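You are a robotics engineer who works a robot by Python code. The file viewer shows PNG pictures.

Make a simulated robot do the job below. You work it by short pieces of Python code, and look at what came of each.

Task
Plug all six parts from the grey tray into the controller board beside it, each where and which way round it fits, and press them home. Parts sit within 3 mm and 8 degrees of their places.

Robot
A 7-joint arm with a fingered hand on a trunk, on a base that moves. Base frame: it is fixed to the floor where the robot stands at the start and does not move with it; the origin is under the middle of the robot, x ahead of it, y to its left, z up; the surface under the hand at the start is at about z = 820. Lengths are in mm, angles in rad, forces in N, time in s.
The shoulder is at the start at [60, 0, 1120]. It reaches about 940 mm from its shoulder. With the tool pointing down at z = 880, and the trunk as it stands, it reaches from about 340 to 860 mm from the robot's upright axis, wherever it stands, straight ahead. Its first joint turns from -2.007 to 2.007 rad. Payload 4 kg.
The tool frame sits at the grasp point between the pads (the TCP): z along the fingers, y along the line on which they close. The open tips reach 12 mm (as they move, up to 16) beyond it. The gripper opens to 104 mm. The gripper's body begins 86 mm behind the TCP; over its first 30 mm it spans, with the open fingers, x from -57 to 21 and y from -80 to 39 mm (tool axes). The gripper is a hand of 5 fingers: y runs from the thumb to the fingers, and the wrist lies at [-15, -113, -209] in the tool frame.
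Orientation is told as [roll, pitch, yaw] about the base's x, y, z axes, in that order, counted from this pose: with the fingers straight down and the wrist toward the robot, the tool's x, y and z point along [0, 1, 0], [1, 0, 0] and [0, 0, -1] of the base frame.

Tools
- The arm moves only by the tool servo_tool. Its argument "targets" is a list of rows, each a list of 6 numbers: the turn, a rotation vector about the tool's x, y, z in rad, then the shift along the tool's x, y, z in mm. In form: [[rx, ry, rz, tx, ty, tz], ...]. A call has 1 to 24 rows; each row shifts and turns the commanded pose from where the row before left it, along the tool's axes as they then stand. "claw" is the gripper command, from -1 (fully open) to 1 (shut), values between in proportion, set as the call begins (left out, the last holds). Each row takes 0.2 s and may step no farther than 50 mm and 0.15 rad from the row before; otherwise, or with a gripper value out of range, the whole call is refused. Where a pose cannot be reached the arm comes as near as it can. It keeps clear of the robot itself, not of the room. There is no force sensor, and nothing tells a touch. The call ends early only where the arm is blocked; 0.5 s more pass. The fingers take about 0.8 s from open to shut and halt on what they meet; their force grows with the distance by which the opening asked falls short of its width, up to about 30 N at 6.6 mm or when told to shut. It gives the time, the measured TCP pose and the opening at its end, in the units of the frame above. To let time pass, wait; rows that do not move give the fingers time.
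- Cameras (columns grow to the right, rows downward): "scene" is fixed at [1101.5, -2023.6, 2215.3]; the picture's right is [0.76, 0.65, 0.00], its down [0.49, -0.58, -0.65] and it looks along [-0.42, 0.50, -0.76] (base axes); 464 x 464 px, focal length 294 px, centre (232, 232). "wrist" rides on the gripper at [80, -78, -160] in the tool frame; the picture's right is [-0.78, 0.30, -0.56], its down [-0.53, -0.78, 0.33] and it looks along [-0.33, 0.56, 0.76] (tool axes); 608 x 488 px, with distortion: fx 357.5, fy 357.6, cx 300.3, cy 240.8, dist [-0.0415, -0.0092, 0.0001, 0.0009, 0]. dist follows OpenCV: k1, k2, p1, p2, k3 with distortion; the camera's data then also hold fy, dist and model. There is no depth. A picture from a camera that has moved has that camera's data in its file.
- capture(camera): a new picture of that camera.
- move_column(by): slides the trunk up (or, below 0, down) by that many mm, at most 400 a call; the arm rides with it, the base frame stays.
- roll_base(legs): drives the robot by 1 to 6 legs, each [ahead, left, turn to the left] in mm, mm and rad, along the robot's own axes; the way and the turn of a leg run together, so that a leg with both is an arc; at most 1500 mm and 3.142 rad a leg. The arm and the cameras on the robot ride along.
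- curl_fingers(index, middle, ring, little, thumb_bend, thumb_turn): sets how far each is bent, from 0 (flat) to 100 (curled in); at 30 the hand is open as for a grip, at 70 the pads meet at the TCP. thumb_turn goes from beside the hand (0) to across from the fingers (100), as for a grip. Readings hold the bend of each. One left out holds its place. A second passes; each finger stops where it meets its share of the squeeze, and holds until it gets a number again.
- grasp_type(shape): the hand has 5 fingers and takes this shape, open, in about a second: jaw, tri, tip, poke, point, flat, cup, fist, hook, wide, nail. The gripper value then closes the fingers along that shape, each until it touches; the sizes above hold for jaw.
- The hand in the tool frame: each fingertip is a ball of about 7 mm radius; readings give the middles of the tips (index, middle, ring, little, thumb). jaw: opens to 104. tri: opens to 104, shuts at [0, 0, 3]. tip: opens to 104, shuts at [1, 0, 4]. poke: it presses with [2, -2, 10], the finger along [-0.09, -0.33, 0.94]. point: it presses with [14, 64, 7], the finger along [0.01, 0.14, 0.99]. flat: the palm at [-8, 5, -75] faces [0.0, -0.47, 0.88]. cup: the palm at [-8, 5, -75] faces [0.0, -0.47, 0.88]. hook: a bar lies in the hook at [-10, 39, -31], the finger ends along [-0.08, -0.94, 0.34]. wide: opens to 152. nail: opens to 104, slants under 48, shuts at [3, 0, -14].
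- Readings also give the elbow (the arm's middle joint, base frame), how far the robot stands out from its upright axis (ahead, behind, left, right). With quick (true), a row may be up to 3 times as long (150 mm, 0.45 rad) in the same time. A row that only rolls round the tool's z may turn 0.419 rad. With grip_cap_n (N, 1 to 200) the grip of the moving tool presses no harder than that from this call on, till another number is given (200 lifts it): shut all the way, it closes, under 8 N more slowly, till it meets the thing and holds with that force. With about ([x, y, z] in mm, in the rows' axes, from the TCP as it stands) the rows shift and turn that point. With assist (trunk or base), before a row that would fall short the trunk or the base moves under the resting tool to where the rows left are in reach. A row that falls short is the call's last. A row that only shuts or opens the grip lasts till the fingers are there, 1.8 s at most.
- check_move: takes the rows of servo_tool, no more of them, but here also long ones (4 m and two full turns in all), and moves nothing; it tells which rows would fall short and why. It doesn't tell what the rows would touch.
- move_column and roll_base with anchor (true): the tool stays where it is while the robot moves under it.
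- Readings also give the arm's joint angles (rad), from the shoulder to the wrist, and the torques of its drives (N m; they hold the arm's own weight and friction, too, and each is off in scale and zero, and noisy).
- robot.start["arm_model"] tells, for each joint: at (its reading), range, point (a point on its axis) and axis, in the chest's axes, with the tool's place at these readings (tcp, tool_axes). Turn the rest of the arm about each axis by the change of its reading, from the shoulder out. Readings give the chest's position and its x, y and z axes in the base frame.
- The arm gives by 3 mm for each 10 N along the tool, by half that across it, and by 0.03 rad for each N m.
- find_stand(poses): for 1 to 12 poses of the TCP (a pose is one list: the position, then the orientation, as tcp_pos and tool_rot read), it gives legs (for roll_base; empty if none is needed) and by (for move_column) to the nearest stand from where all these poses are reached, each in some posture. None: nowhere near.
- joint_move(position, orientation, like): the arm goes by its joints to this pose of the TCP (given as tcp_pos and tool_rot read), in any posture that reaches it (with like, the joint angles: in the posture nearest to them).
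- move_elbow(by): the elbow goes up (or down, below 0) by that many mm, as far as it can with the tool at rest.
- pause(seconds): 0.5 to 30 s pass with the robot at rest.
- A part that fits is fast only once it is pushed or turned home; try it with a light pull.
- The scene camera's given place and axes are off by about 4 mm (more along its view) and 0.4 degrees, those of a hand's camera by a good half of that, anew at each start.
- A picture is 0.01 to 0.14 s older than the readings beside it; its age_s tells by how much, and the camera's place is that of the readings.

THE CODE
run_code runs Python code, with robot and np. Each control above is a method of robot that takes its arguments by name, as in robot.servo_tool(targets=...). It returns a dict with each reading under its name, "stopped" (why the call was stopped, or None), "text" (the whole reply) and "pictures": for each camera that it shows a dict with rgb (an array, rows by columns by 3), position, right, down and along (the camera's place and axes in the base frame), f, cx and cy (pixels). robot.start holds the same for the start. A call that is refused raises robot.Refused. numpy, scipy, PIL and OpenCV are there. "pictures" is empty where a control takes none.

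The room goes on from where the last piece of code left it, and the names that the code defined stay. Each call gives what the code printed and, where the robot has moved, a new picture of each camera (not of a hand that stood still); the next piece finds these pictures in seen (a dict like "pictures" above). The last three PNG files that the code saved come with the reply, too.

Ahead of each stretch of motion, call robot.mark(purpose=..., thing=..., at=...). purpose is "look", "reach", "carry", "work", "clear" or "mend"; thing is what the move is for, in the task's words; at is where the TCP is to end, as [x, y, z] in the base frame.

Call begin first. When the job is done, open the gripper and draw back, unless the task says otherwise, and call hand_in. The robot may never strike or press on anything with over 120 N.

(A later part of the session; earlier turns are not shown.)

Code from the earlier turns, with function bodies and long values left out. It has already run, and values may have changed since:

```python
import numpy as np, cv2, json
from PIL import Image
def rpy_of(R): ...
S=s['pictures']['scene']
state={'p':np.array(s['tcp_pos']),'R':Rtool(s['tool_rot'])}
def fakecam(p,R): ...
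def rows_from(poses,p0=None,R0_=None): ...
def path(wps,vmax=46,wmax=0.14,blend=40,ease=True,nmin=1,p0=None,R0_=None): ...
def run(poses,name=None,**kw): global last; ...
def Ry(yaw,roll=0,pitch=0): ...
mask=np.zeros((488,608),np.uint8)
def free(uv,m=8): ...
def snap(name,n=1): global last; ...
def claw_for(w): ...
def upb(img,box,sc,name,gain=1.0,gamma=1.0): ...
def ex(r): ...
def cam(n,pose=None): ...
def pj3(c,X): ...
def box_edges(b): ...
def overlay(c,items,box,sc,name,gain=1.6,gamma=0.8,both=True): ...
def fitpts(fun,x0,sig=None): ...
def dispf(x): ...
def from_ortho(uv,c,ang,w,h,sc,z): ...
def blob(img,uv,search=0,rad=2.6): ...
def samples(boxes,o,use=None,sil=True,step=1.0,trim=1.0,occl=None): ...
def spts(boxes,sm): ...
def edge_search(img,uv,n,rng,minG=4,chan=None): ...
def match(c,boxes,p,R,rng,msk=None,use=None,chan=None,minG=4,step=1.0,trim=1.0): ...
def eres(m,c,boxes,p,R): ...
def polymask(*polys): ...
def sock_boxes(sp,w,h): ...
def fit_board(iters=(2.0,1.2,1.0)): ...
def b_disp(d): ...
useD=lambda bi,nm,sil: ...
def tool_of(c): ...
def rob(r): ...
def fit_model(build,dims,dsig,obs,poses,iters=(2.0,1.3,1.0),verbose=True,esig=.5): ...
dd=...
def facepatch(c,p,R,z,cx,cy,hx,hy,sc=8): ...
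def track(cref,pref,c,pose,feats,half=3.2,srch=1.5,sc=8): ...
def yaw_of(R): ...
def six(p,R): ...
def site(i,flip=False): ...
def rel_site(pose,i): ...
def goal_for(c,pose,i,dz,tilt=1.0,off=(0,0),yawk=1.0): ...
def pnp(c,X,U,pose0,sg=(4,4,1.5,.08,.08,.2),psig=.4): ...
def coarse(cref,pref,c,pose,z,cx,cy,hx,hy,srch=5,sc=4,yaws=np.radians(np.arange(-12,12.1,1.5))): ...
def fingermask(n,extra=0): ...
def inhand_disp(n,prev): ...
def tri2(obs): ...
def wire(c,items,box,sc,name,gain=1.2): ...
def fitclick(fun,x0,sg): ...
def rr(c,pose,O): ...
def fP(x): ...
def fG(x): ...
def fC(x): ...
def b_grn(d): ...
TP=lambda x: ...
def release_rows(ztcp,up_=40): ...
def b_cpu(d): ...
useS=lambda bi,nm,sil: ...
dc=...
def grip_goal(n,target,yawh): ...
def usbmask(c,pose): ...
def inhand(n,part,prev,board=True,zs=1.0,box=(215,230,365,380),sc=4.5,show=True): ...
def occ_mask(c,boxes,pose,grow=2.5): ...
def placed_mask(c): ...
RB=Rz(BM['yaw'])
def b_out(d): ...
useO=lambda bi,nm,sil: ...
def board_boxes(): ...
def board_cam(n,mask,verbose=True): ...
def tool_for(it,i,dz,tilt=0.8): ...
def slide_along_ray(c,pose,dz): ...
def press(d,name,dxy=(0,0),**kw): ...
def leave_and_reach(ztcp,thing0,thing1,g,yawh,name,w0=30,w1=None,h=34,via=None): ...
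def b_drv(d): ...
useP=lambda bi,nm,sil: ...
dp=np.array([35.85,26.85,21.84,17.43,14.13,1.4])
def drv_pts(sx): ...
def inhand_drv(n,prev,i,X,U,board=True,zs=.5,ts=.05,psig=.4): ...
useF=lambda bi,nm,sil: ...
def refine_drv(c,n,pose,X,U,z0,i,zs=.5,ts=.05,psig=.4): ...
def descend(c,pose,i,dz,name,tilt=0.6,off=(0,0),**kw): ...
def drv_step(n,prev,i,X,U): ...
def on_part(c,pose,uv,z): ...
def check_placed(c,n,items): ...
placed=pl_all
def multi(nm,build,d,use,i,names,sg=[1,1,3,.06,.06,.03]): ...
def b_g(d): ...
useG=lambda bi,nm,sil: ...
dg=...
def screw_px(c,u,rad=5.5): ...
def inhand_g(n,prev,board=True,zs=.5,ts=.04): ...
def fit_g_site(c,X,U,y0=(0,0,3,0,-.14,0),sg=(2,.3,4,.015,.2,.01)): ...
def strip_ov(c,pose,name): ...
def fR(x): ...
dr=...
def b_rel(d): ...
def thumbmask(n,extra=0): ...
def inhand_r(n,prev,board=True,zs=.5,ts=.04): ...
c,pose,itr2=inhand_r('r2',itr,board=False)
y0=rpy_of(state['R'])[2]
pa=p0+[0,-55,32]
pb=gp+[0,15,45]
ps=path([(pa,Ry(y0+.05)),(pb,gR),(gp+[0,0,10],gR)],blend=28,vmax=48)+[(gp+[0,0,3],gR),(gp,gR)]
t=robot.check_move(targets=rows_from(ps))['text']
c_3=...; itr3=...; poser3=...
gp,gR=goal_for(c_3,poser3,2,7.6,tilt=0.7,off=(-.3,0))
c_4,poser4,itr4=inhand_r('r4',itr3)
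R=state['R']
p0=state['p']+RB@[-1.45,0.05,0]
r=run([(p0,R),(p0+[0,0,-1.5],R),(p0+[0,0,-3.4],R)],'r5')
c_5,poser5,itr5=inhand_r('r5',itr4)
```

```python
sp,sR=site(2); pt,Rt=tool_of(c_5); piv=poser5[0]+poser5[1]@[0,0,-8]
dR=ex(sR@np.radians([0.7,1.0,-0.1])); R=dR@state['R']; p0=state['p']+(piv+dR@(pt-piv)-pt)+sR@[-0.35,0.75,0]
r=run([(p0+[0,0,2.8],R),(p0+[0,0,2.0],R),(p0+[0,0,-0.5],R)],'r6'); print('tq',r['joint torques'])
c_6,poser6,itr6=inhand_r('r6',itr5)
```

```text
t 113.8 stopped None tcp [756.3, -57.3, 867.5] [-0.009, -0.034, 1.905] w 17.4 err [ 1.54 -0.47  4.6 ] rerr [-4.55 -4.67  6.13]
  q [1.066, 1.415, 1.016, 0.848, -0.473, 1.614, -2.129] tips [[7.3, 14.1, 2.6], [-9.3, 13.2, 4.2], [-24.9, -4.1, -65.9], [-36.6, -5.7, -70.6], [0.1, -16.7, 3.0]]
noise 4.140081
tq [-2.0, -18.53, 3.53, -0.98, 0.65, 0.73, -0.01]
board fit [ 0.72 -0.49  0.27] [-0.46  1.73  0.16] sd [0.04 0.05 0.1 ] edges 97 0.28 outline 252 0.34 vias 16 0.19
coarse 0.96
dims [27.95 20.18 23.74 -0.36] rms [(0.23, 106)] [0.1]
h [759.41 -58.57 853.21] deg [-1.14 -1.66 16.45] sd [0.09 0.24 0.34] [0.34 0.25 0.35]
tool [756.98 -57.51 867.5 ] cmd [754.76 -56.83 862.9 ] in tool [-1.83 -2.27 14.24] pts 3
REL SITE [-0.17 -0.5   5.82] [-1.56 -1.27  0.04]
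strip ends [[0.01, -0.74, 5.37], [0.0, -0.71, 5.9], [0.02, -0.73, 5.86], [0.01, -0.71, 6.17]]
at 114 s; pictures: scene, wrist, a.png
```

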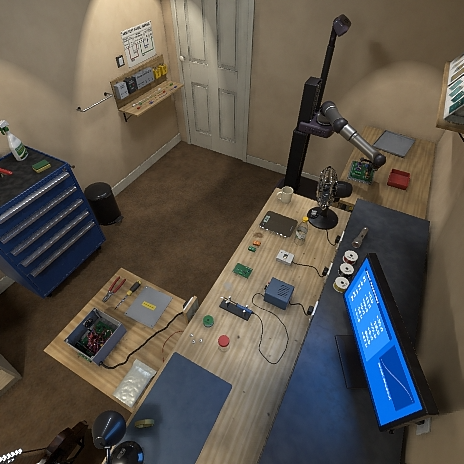

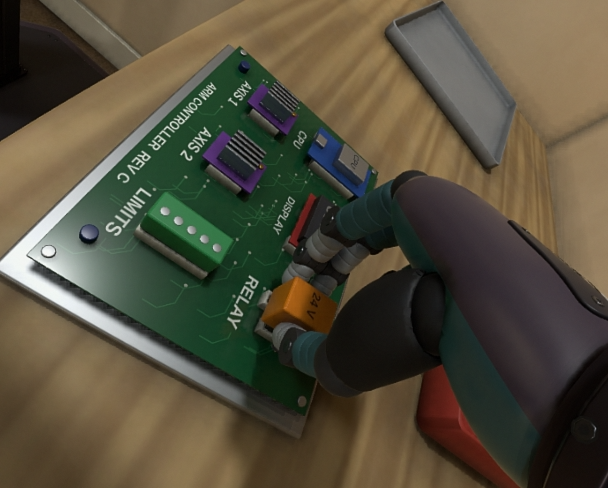

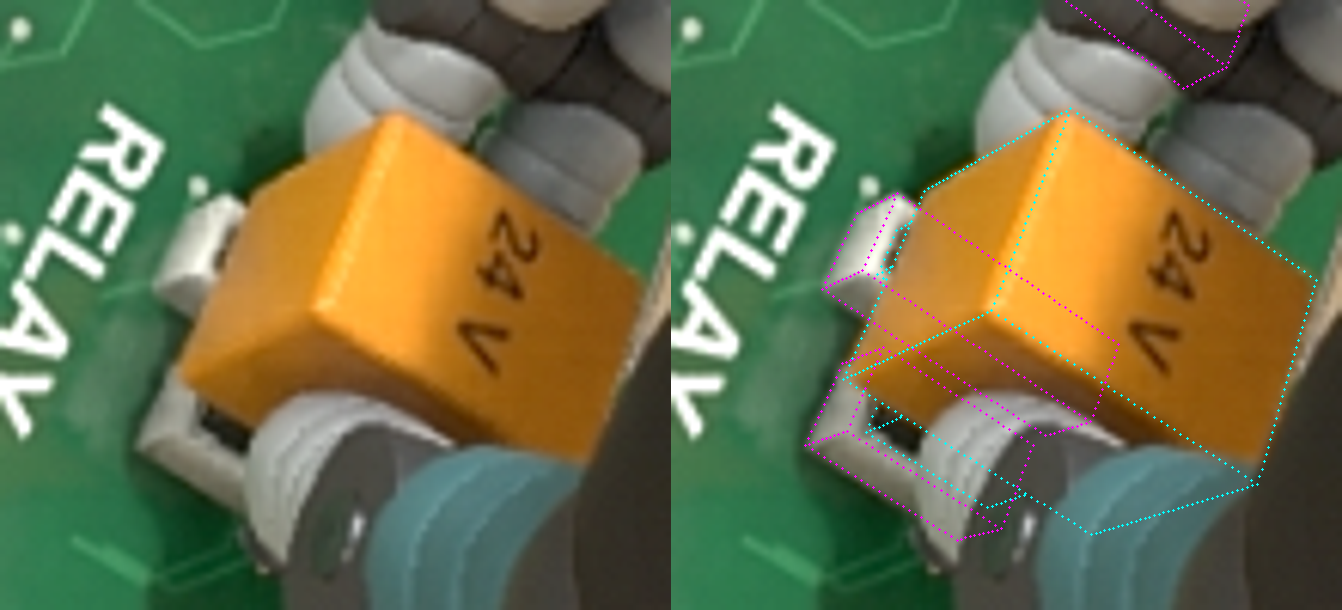

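```python
robot.mark(purpose="work",thing="relay",at=[757,-57,861])
press(5,'r7',(0,0.5))
c_7,poser7,itr7=inhand_r('r7',itr6)
```

```text
t 114.7 stopped None tcp [755.6, -57.0, 864.4] [-0.009, -0.034, 1.904] w 17.4 err [ 0.98 -0.65  6.5 ] rerr [-4.55 -4.67  5.13]
  q [1.066, 1.421, 1.014, 0.848, -0.473, 1.611, -2.131] tips [[7.3, 14.1, 2.6], [-9.3, 13.2, 4.2], [-24.9, -4.1, -65.9], [-36.6, -5.7, -70.6], [0.1, -16.7, 3.0]]
noise 1.745813
tq [ -2.23 -15.64   3.02  -0.33   0.3   -0.05  -0.2 ]
board fit [ 0.66 -0.47  0.32] [-2.69  1.15  0.09] sd [0.04 0.05 0.1 ] edges 79 0.28 outline 252 0.33 vias 16 0.2
coarse 0.92
dims [27.95 20.18 23.74 -0.36] rms [(0.15, 113)] [0.09]
h [758.91 -58.42 851.12] deg [ 0.86 -4.43 16.27] sd [0.09 0.24 0.33] [0.32 0.22 0.31]
tool [756.1  -57.86 865.2 ] cmd [754.62 -56.35 857.9 ] in tool [-2.35 -1.91 14.04] pts 3
REL SITE [-0.6  -0.22  3.74] [-0.42 -4.49 -0.14]
strip ends [[0.09, -0.26, 2.77], [0.01, -0.31, 4.65], [0.03, -0.27, 3.27], [-0.01, -0.3, 4.36]]
at 115 s; pictures: scene, wrist, a.png
```

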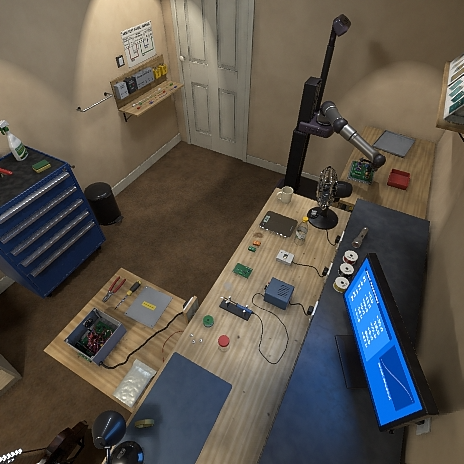

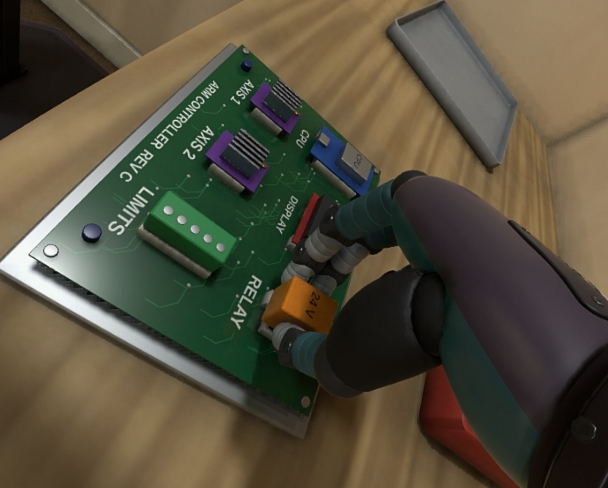

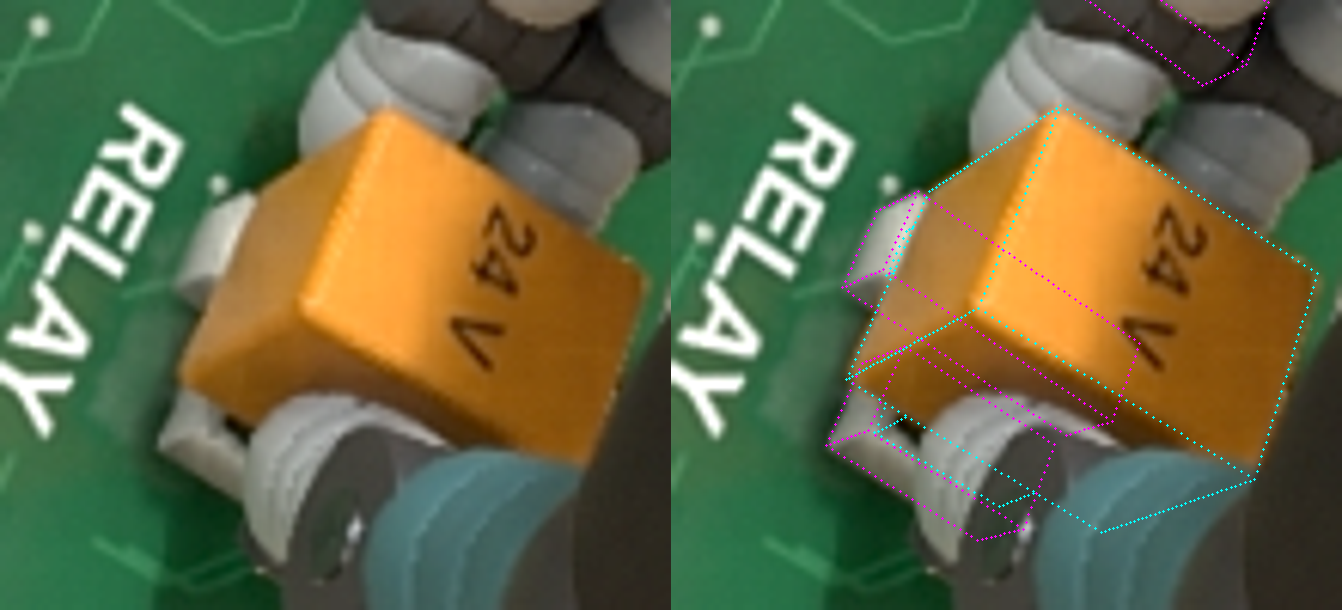

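```python
press(9,'r8',(1.7,0),grip_cap_n=18)
c_8,poser8,itr8=inhand_r('r8',itr7,zs=1,ts=.08)
```

```text
t 115.6 stopped None tcp [756.0, -56.2, 859.6] [-0.009, -0.034, 1.904] w 17.4 err [-0.25 -0.33 10.7 ] rerr [-4.55 -4.67  5.13]
  q [1.056, 1.431, 1.009, 0.831, -0.475, 1.611, -2.138] tips [[7.6, 13.3, 3.9], [-9.3, 13.2, 4.2], [-24.9, -4.1, -65.9], [-36.6, -5.7, -70.6], [0.6, -17.2, 2.3]]
noise 3.063142
tq [ -3.55 -11.8    1.25   0.86  -0.13  -1.    -0.3 ]
board fit [ 1.26 -1.41  0.87] [-2.14  1.71  0.92] sd [0.04 0.05 0.1 ] edges 77 0.28 outline 243 0.3 vias 16 0.19
coarse 0.94
dims [27.95 20.18 23.74 -0.36] rms [(0.22, 112)] [0.07]
h [759.4  -58.54 847.46] deg [-0.44  0.81 16.94] sd [0.09 0.28 0.4 ] [0.34 0.28 0.35]
tool [757.63 -57.5  860.25] cmd [756.25 -55.87 848.9 ] in tool [-1.21 -1.98 12.75] pts 3
REL SITE [-0.16 -0.48  0.07] [-0.19  0.9   0.53]
strip ends [[-0.35, -0.62, 0.24], [-0.35, -0.39, -0.14], [-0.22, -0.57, 0.2], [-0.22, -0.44, -0.02]]
at 116 s; pictures: scene, wrist, a.png
```

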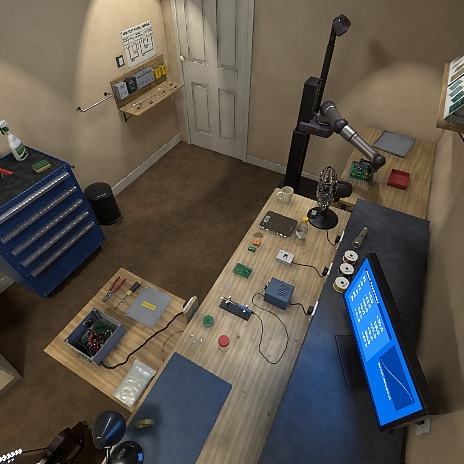

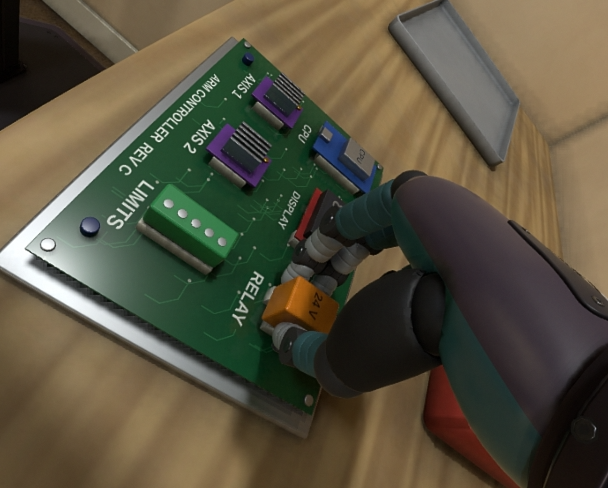

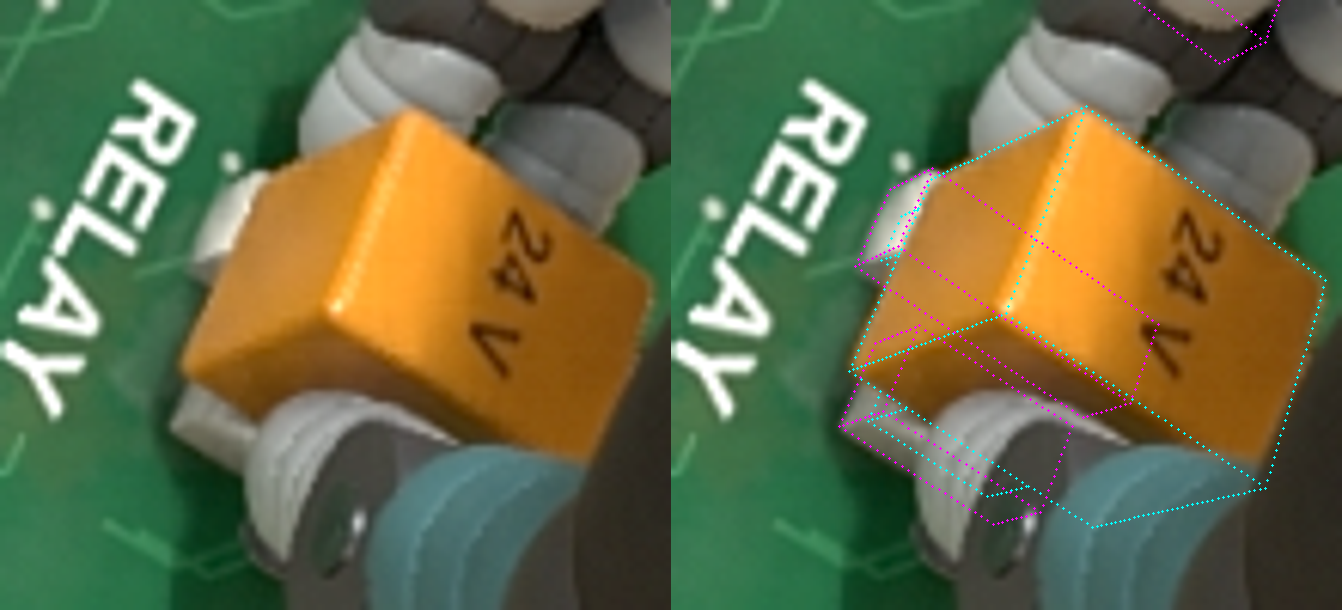

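```python
R=state['R']; p=state['p'].copy()
r=run([(np.r_[p[:2],856.5],R),(np.r_[p[:2],860.5],R)],'r9'); print('tq',r['joint torques'])
c_9,poser9,itr9=inhand_r('r9',itr8,zs=1,ts=.08)
```

```text
t 116.3 stopped None tcp [757.4, -56.7, 862.0] [-0.004, -0.034, 1.905] w 16.7 err [ 1.15 -0.83  1.5 ] rerr [-6.18  0.05  6.31]
  q [1.056, 1.426, 1.007, 0.836, -0.473, 1.614, -2.133] tips [[7.6, 13.3, 3.9], [-9.3, 13.2, 4.2], [-24.9, -4.1, -65.9], [-36.6, -5.7, -70.6], [-0.1, -16.6, 2.7]]
noise 2.2606626
tq [-4.07, -20.81, 6.29, -1.44, 1.71, 0.03, -0.15]
board fit [ 0.36 -0.26  0.08] [-0.76  1.99  1.89] sd [0.04 0.05 0.11] edges 75 0.32 outline 240 0.31 vias 16 0.19
coarse 0.95
dims [27.95 20.18 23.74 -0.36] rms [(0.21, 111)] [0.08]
h [759.36 -58.79 847.87] deg [-0.31  0.62 16.69] sd [0.09 0.28 0.41] [0.34 0.28 0.35]
tool [757.62 -57.34 861.7 ] cmd [756.25 -55.87 860.5 ] in tool [-1.1  -2.39 13.76] pts 3
REL SITE [-0.27 -0.7   0.49] [-0.12  0.68  0.28]
strip ends [[-0.4, -0.78, 0.62], [-0.4, -0.66, 0.33], [-0.33, -0.75, 0.59], [-0.34, -0.68, 0.42]]
at 116 s; pictures: scene, wrist, a.png
```

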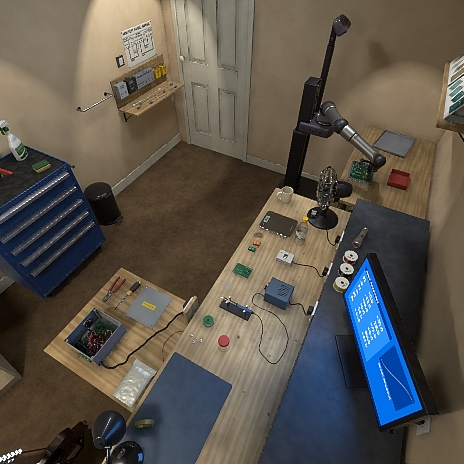

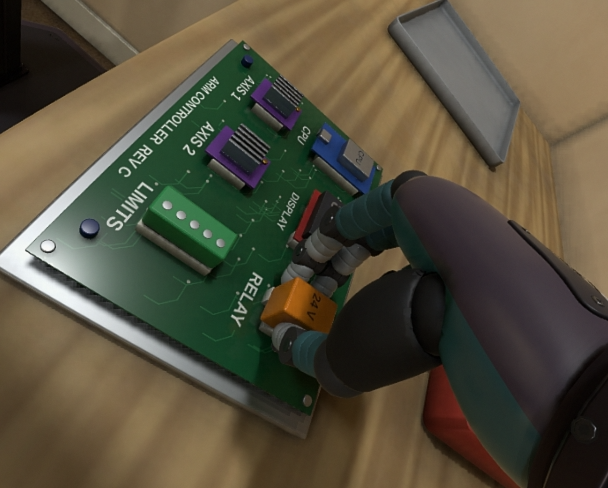

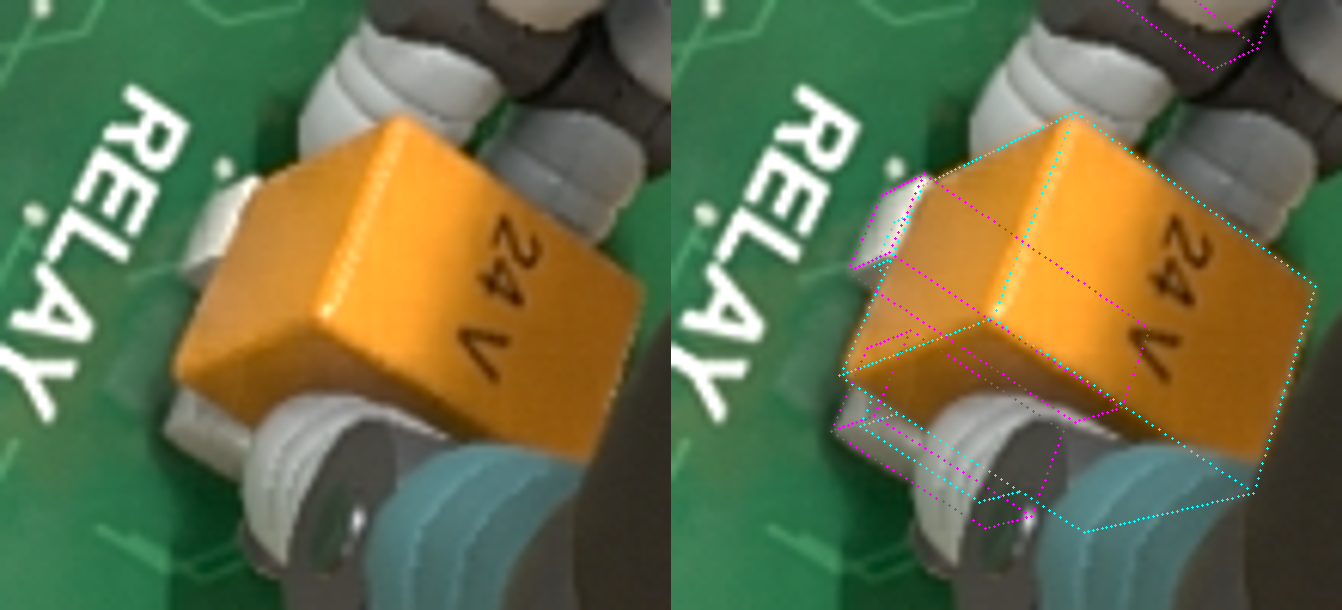

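```python
placed.append((b_g(dr),site(2)))
Gp=np.vstack([np.array([(cx+i*lx/2,cy+j*ly/2,z) for cx,cy,lx,ly,z0,z1 in b for i in(-1,1) for j in(-1,1) for z in(z0-6,z1)])@pose[1].T+pose[0] for b,pose in placed])
best=None
for yaw in np.radians([105,90,75,60]):
  for z in(940,960,980,1000):
    for x in range(700,820,15):
      for y in range(-130,20,15):
        uv=pj3(fakecam((x,y,z),Ry(yaw)),Gp)
        if free(uv,10):
            cost=np.linalg.norm(np.array([x,y,z])-state['p'])+150*abs(yaw-1.9)
            if best is None or cost<best[0]: best=(cost,x,y,z,yaw)
print(best)
end=np.array(best[1:4],float); Re=Ry(best[4]); R=state['R']; p=state['p'].copy()
ps1=[(np.r_[p[:2],859.5],R),(np.r_[p[:2],861],R),(np.r_[p[:2],876],R),(np.r_[p[:2],898],R)]
ps2=path([(end,Re)],p0=ps1[-1][0],R0_=R,vmax=35)
t=robot.check_move(targets=rows_from(ps1+ps2))['text']; print(t)
if t.startswith('every'):
    robot.mark(purpose="clear",thing="relay",at=end.tolist())
    run(ps1,claw=claw_for(32))
    r=run(ps2,'f0',claw=-1.0,grip_cap_n=200)
```

```text
(np.float64(89.70364879961267), 760, -55, 940, np.float64(1.8325957145940461))
every row is in reach
fingertips at the last pose, as now bent (base frame): [[750.0, -43.0, 938.0], [766.0, -38.0, 937.0], [786.0, -50.0, 1007.0], [798.0, -49.0, 1011.0], [766.0, -70.0, 938.0]]
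t 118.3 stopped None tcp [758.2, -55.3, 898.4] [-0.009, -0.035, 1.904] w 32.4 err [1.95 0.57 0.4 ] rerr [-3.61 -4.35  5.12]
  q [1.065, 1.367, 1.023, 0.848, -0.442, 1.653, -2.108] tips [[9.0, 22.7, 4.6], [-8.8, 23.4, 4.0], [-25.2, -6.7, -54.8], [-36.3, -8.0, -61.9], [0.1, -24.2, 2.9]]
t 119.4 stopped None tcp [761.2, -52.0, 941.5] [-0.001, 0.002, 1.839] w 96.9 err [1.2 3.  1.5] rerr [-1.67 -1.49  6.41]
  q [1.084, 1.274, 1.033, 0.904, -0.407, 1.632, -2.014] tips [[9.3, 57.5, 3.0], [-7.8, 58.1, 3.3], [-25.2, -6.7, -54.8], [-36.3, -8.0, -61.9], [0.0, -59.8, 1.0]]
noise 2.3353875
at 119 s; pictures: scene, wrist
```

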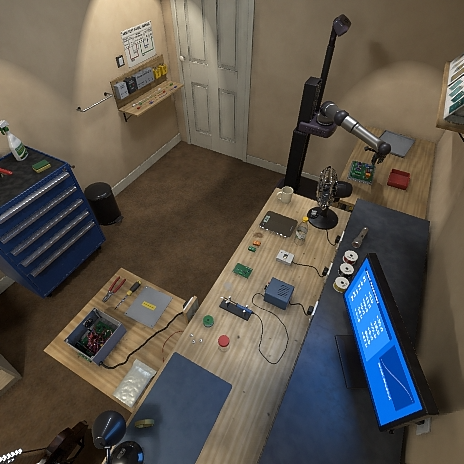

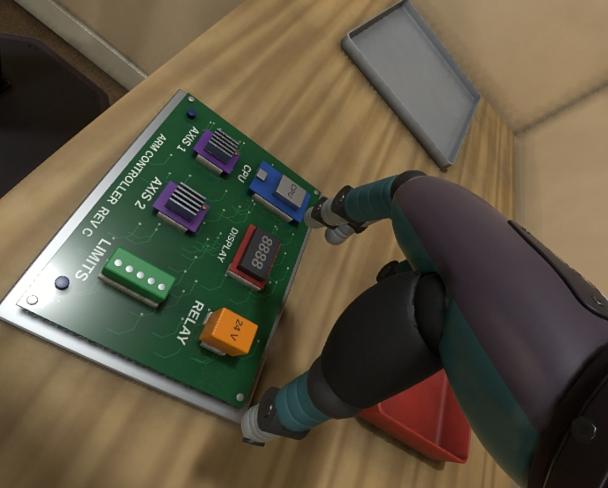

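```python
v,_=snap('f0',8)
hm=cv2.dilate(mask,np.ones((7,7),np.uint8))
c0=cam('f0'); cf=board_cam('f0',hm|placed_mask(c0))
items=[('cpu',b_cpu,dc,useS,0),('display',b_disp,dd,useD,1),('relay',b_g,dr,useG,2),('axis1',b_drv,dp,useF,3),('axis2',b_drv,dp,useF,4),('limits',b_g,dg,useG,5)]
ov=[]
for nm,build,d,use,i in items:
    sp,sR=site(i); mk=hm|(usbmask(cf,(sp,sR)) if nm=='cpu' else 0)
    _,P,M=fit_model(build,d,[1e-3]*len(d),[dict(c=cf,k=nm,use=use,mask=mk)],{nm:(six(sp,sR),[.25,.25,3,.03,.03,.03])},iters=(2,1.3,1),verbose=False)
    print(nm,*rel_site(P[nm],i)); ov.append((build(d),sp,sR,(0,255,255)))
overlay(cf,ov,(85,115,325,370),4.6,'a.png',1.2,.9,both=False)
upb(v['rgb'],(85,115,325,370),4.6,'b.png',1.2,.9)
a=np.array(Image.fromarray(S['rgb'][100:240,300:450]).resize((600,560),Image.LANCZOS)); b=np.array(Image.fromarray(seen['scene']['rgb'][100:240,300:450]).resize((600,560),Image.LANCZOS))
Image.fromarray(np.hstack([a,b])).save('c.png')
```

```text
noise 5.312211
board fit [ 1.03 -0.46  0.16] [-0.21  1.16  1.47] sd [0.11 0.08 0.12] edges 151 0.31 outline 343 0.22 vias 23 0.21
cpu [-0.04  0.32  0.3 ] [-0.35 -0.3   0.  ]
display [-0.07 -0.4   0.84] [-0.22 -2.69 -0.03]
relay [-0.08 -0.56 -0.01] [-1.22  1.26  0.05]
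axis1 [-0.25 -0.04  0.78] [ 0.96 -0.33  0.64]
axis2 [-0.15 -0.02  0.5 ] [ 0.61 -0.2  -0.27]
limits [ 0.39  0.03 -1.81] [ 0.14 -1.74 -0.06]
at 122 s; pictures: a.png, b.png, c.png
```

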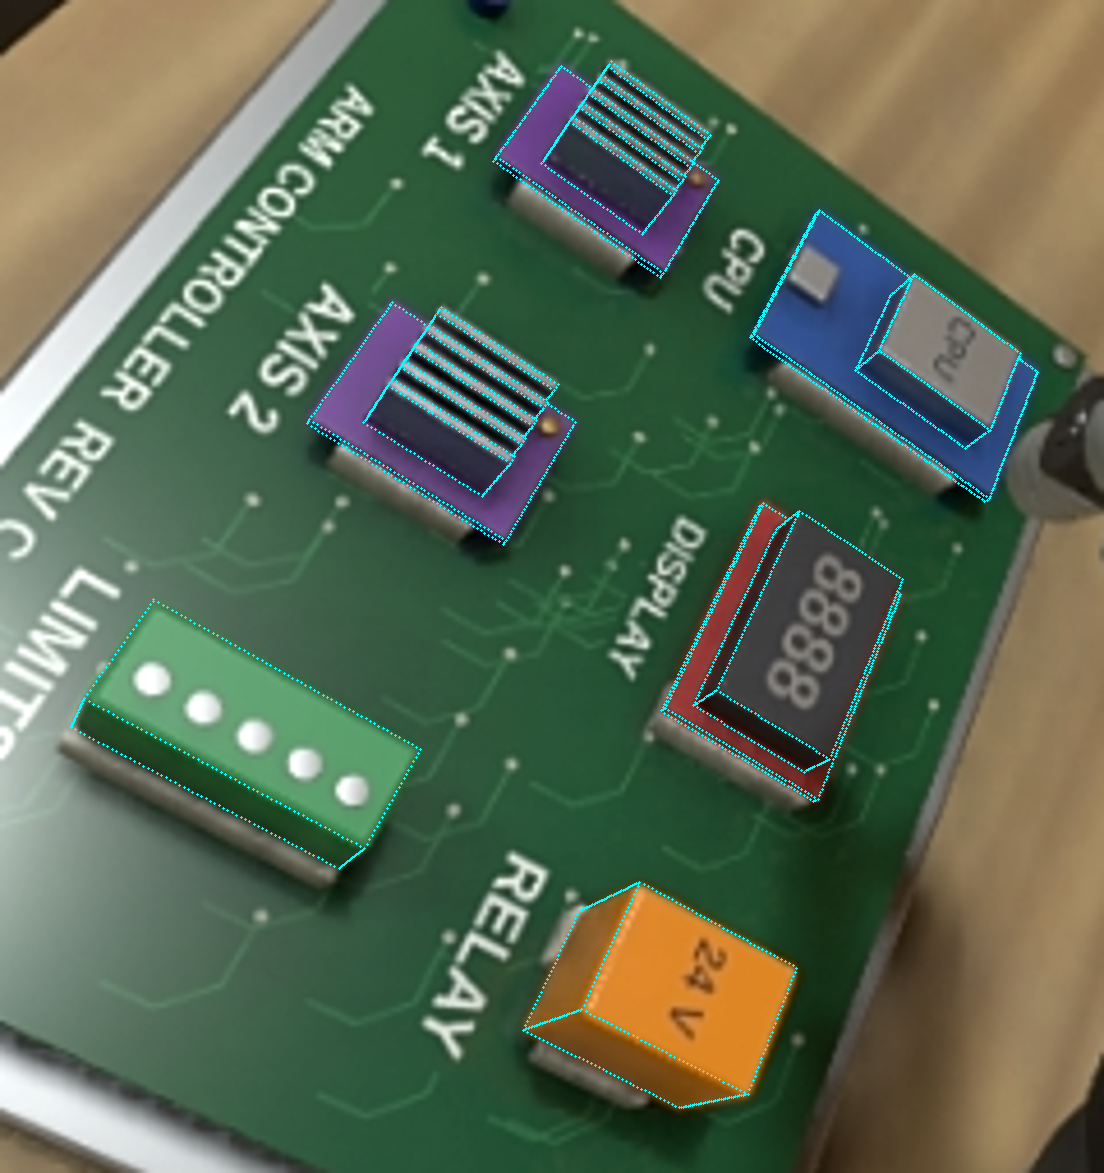

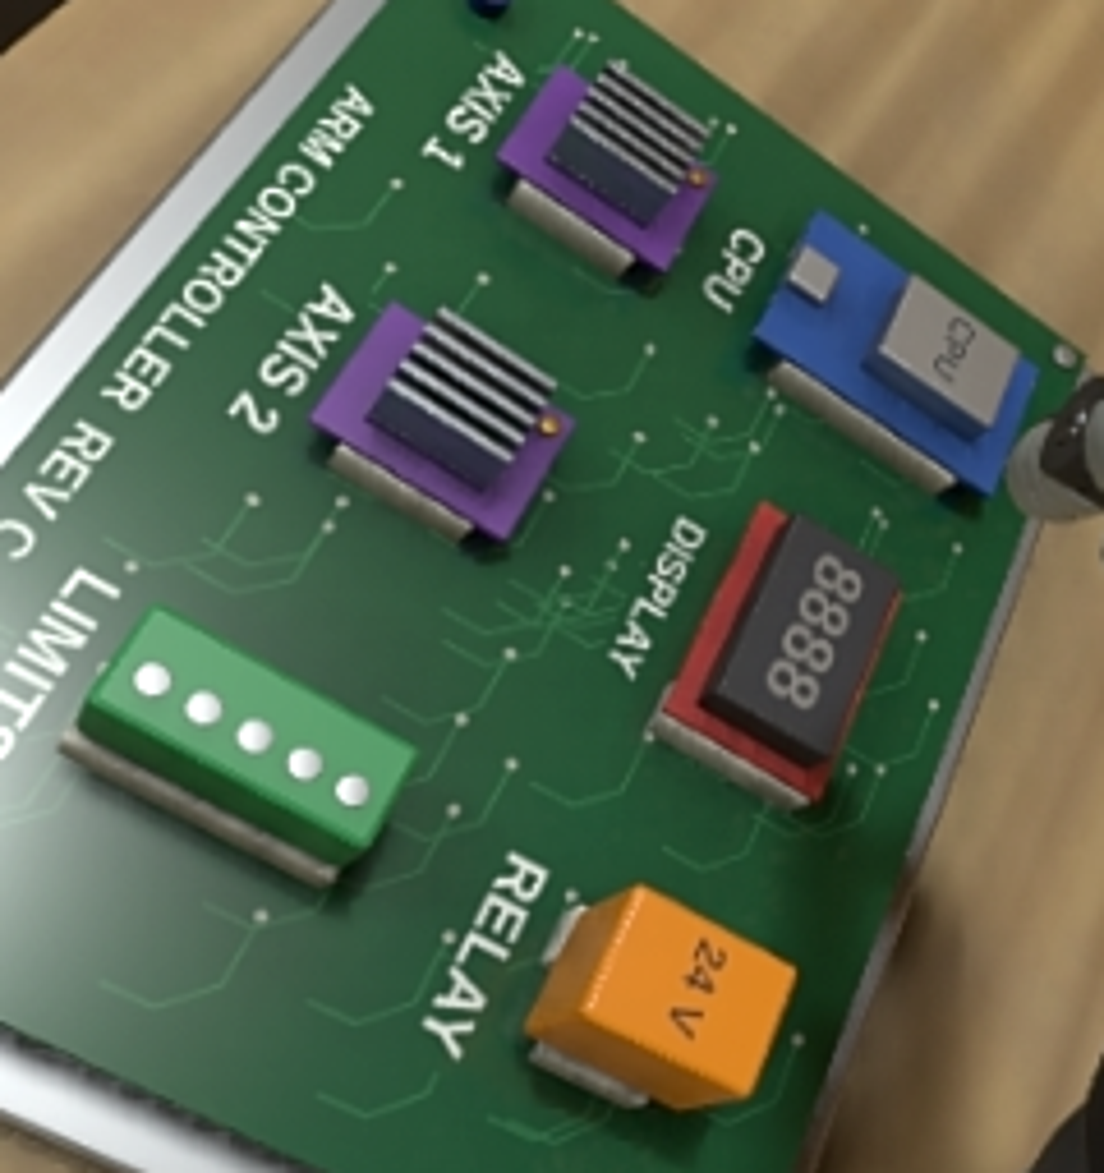

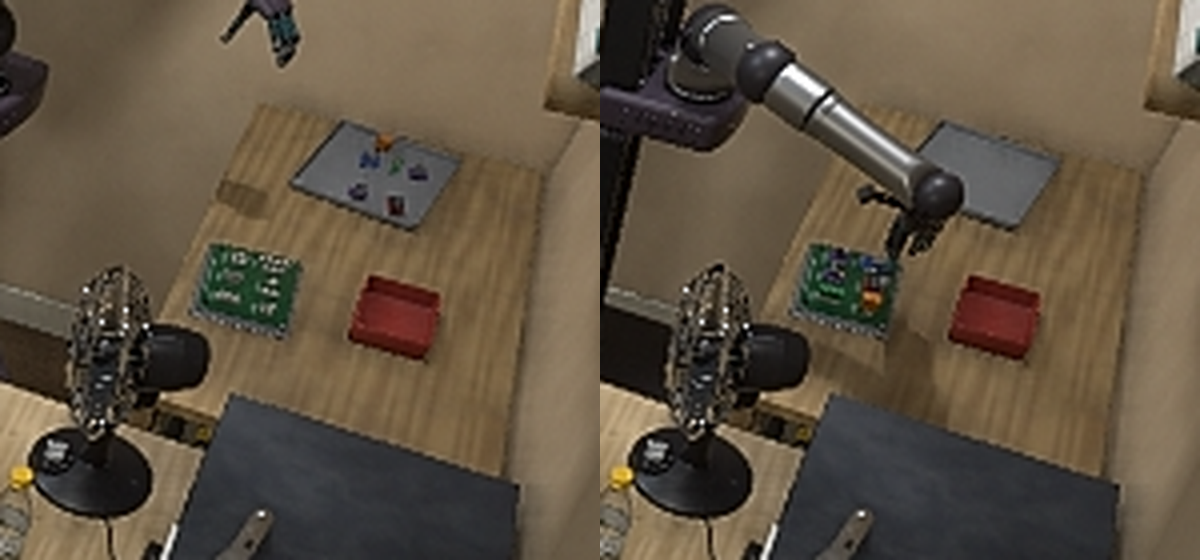

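```python
end=state['p']+[-45,0,85]
ps=path([(end,state['R'])],vmax=35)
t=robot.check_move(targets=rows_from(ps))['text']; print(t)
if t.startswith('every'):
    robot.mark(purpose="clear",thing="controller board",at=end.tolist())
    r=run(ps)
```

```text
every row is in reach
fingertips at the last pose, as now bent (base frame): [[692.0, 1.0, 1023.0], [709.0, 5.0, 1022.0], [742.0, -53.0, 1081.0], [753.0, -51.0, 1088.0], [732.0, -110.0, 1025.0]]
t 125.1 stopped None tcp [716.1, -53.7, 1026.9] [-0.001, 0.002, 1.839] w 96.8 err [1.1 1.3 1.9] rerr [-1.67 -1.49  6.41]
  q [1.22, 1.094, 1.115, 1.066, -0.337, 1.693, -1.955] tips [[9.3, 57.5, 3.0], [-7.8, 58.1, 3.3], [-25.2, -6.7, -54.8], [-36.3, -8.0, -61.9], [0.1, -58.6, 1.8]]
at 125 s; pictures: scene, wrist
```

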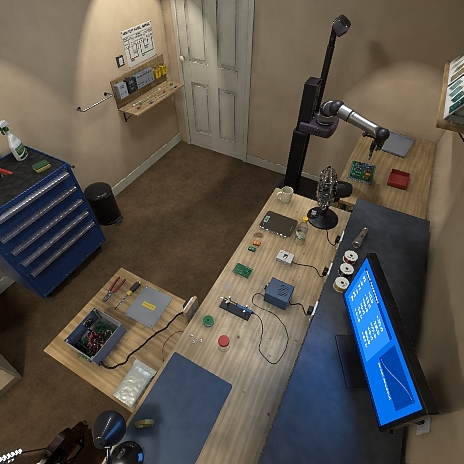

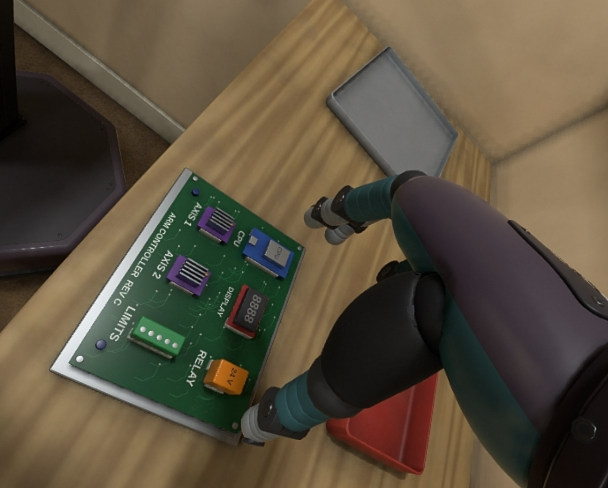

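Request:
hand_in()

```text
Handed in.
```

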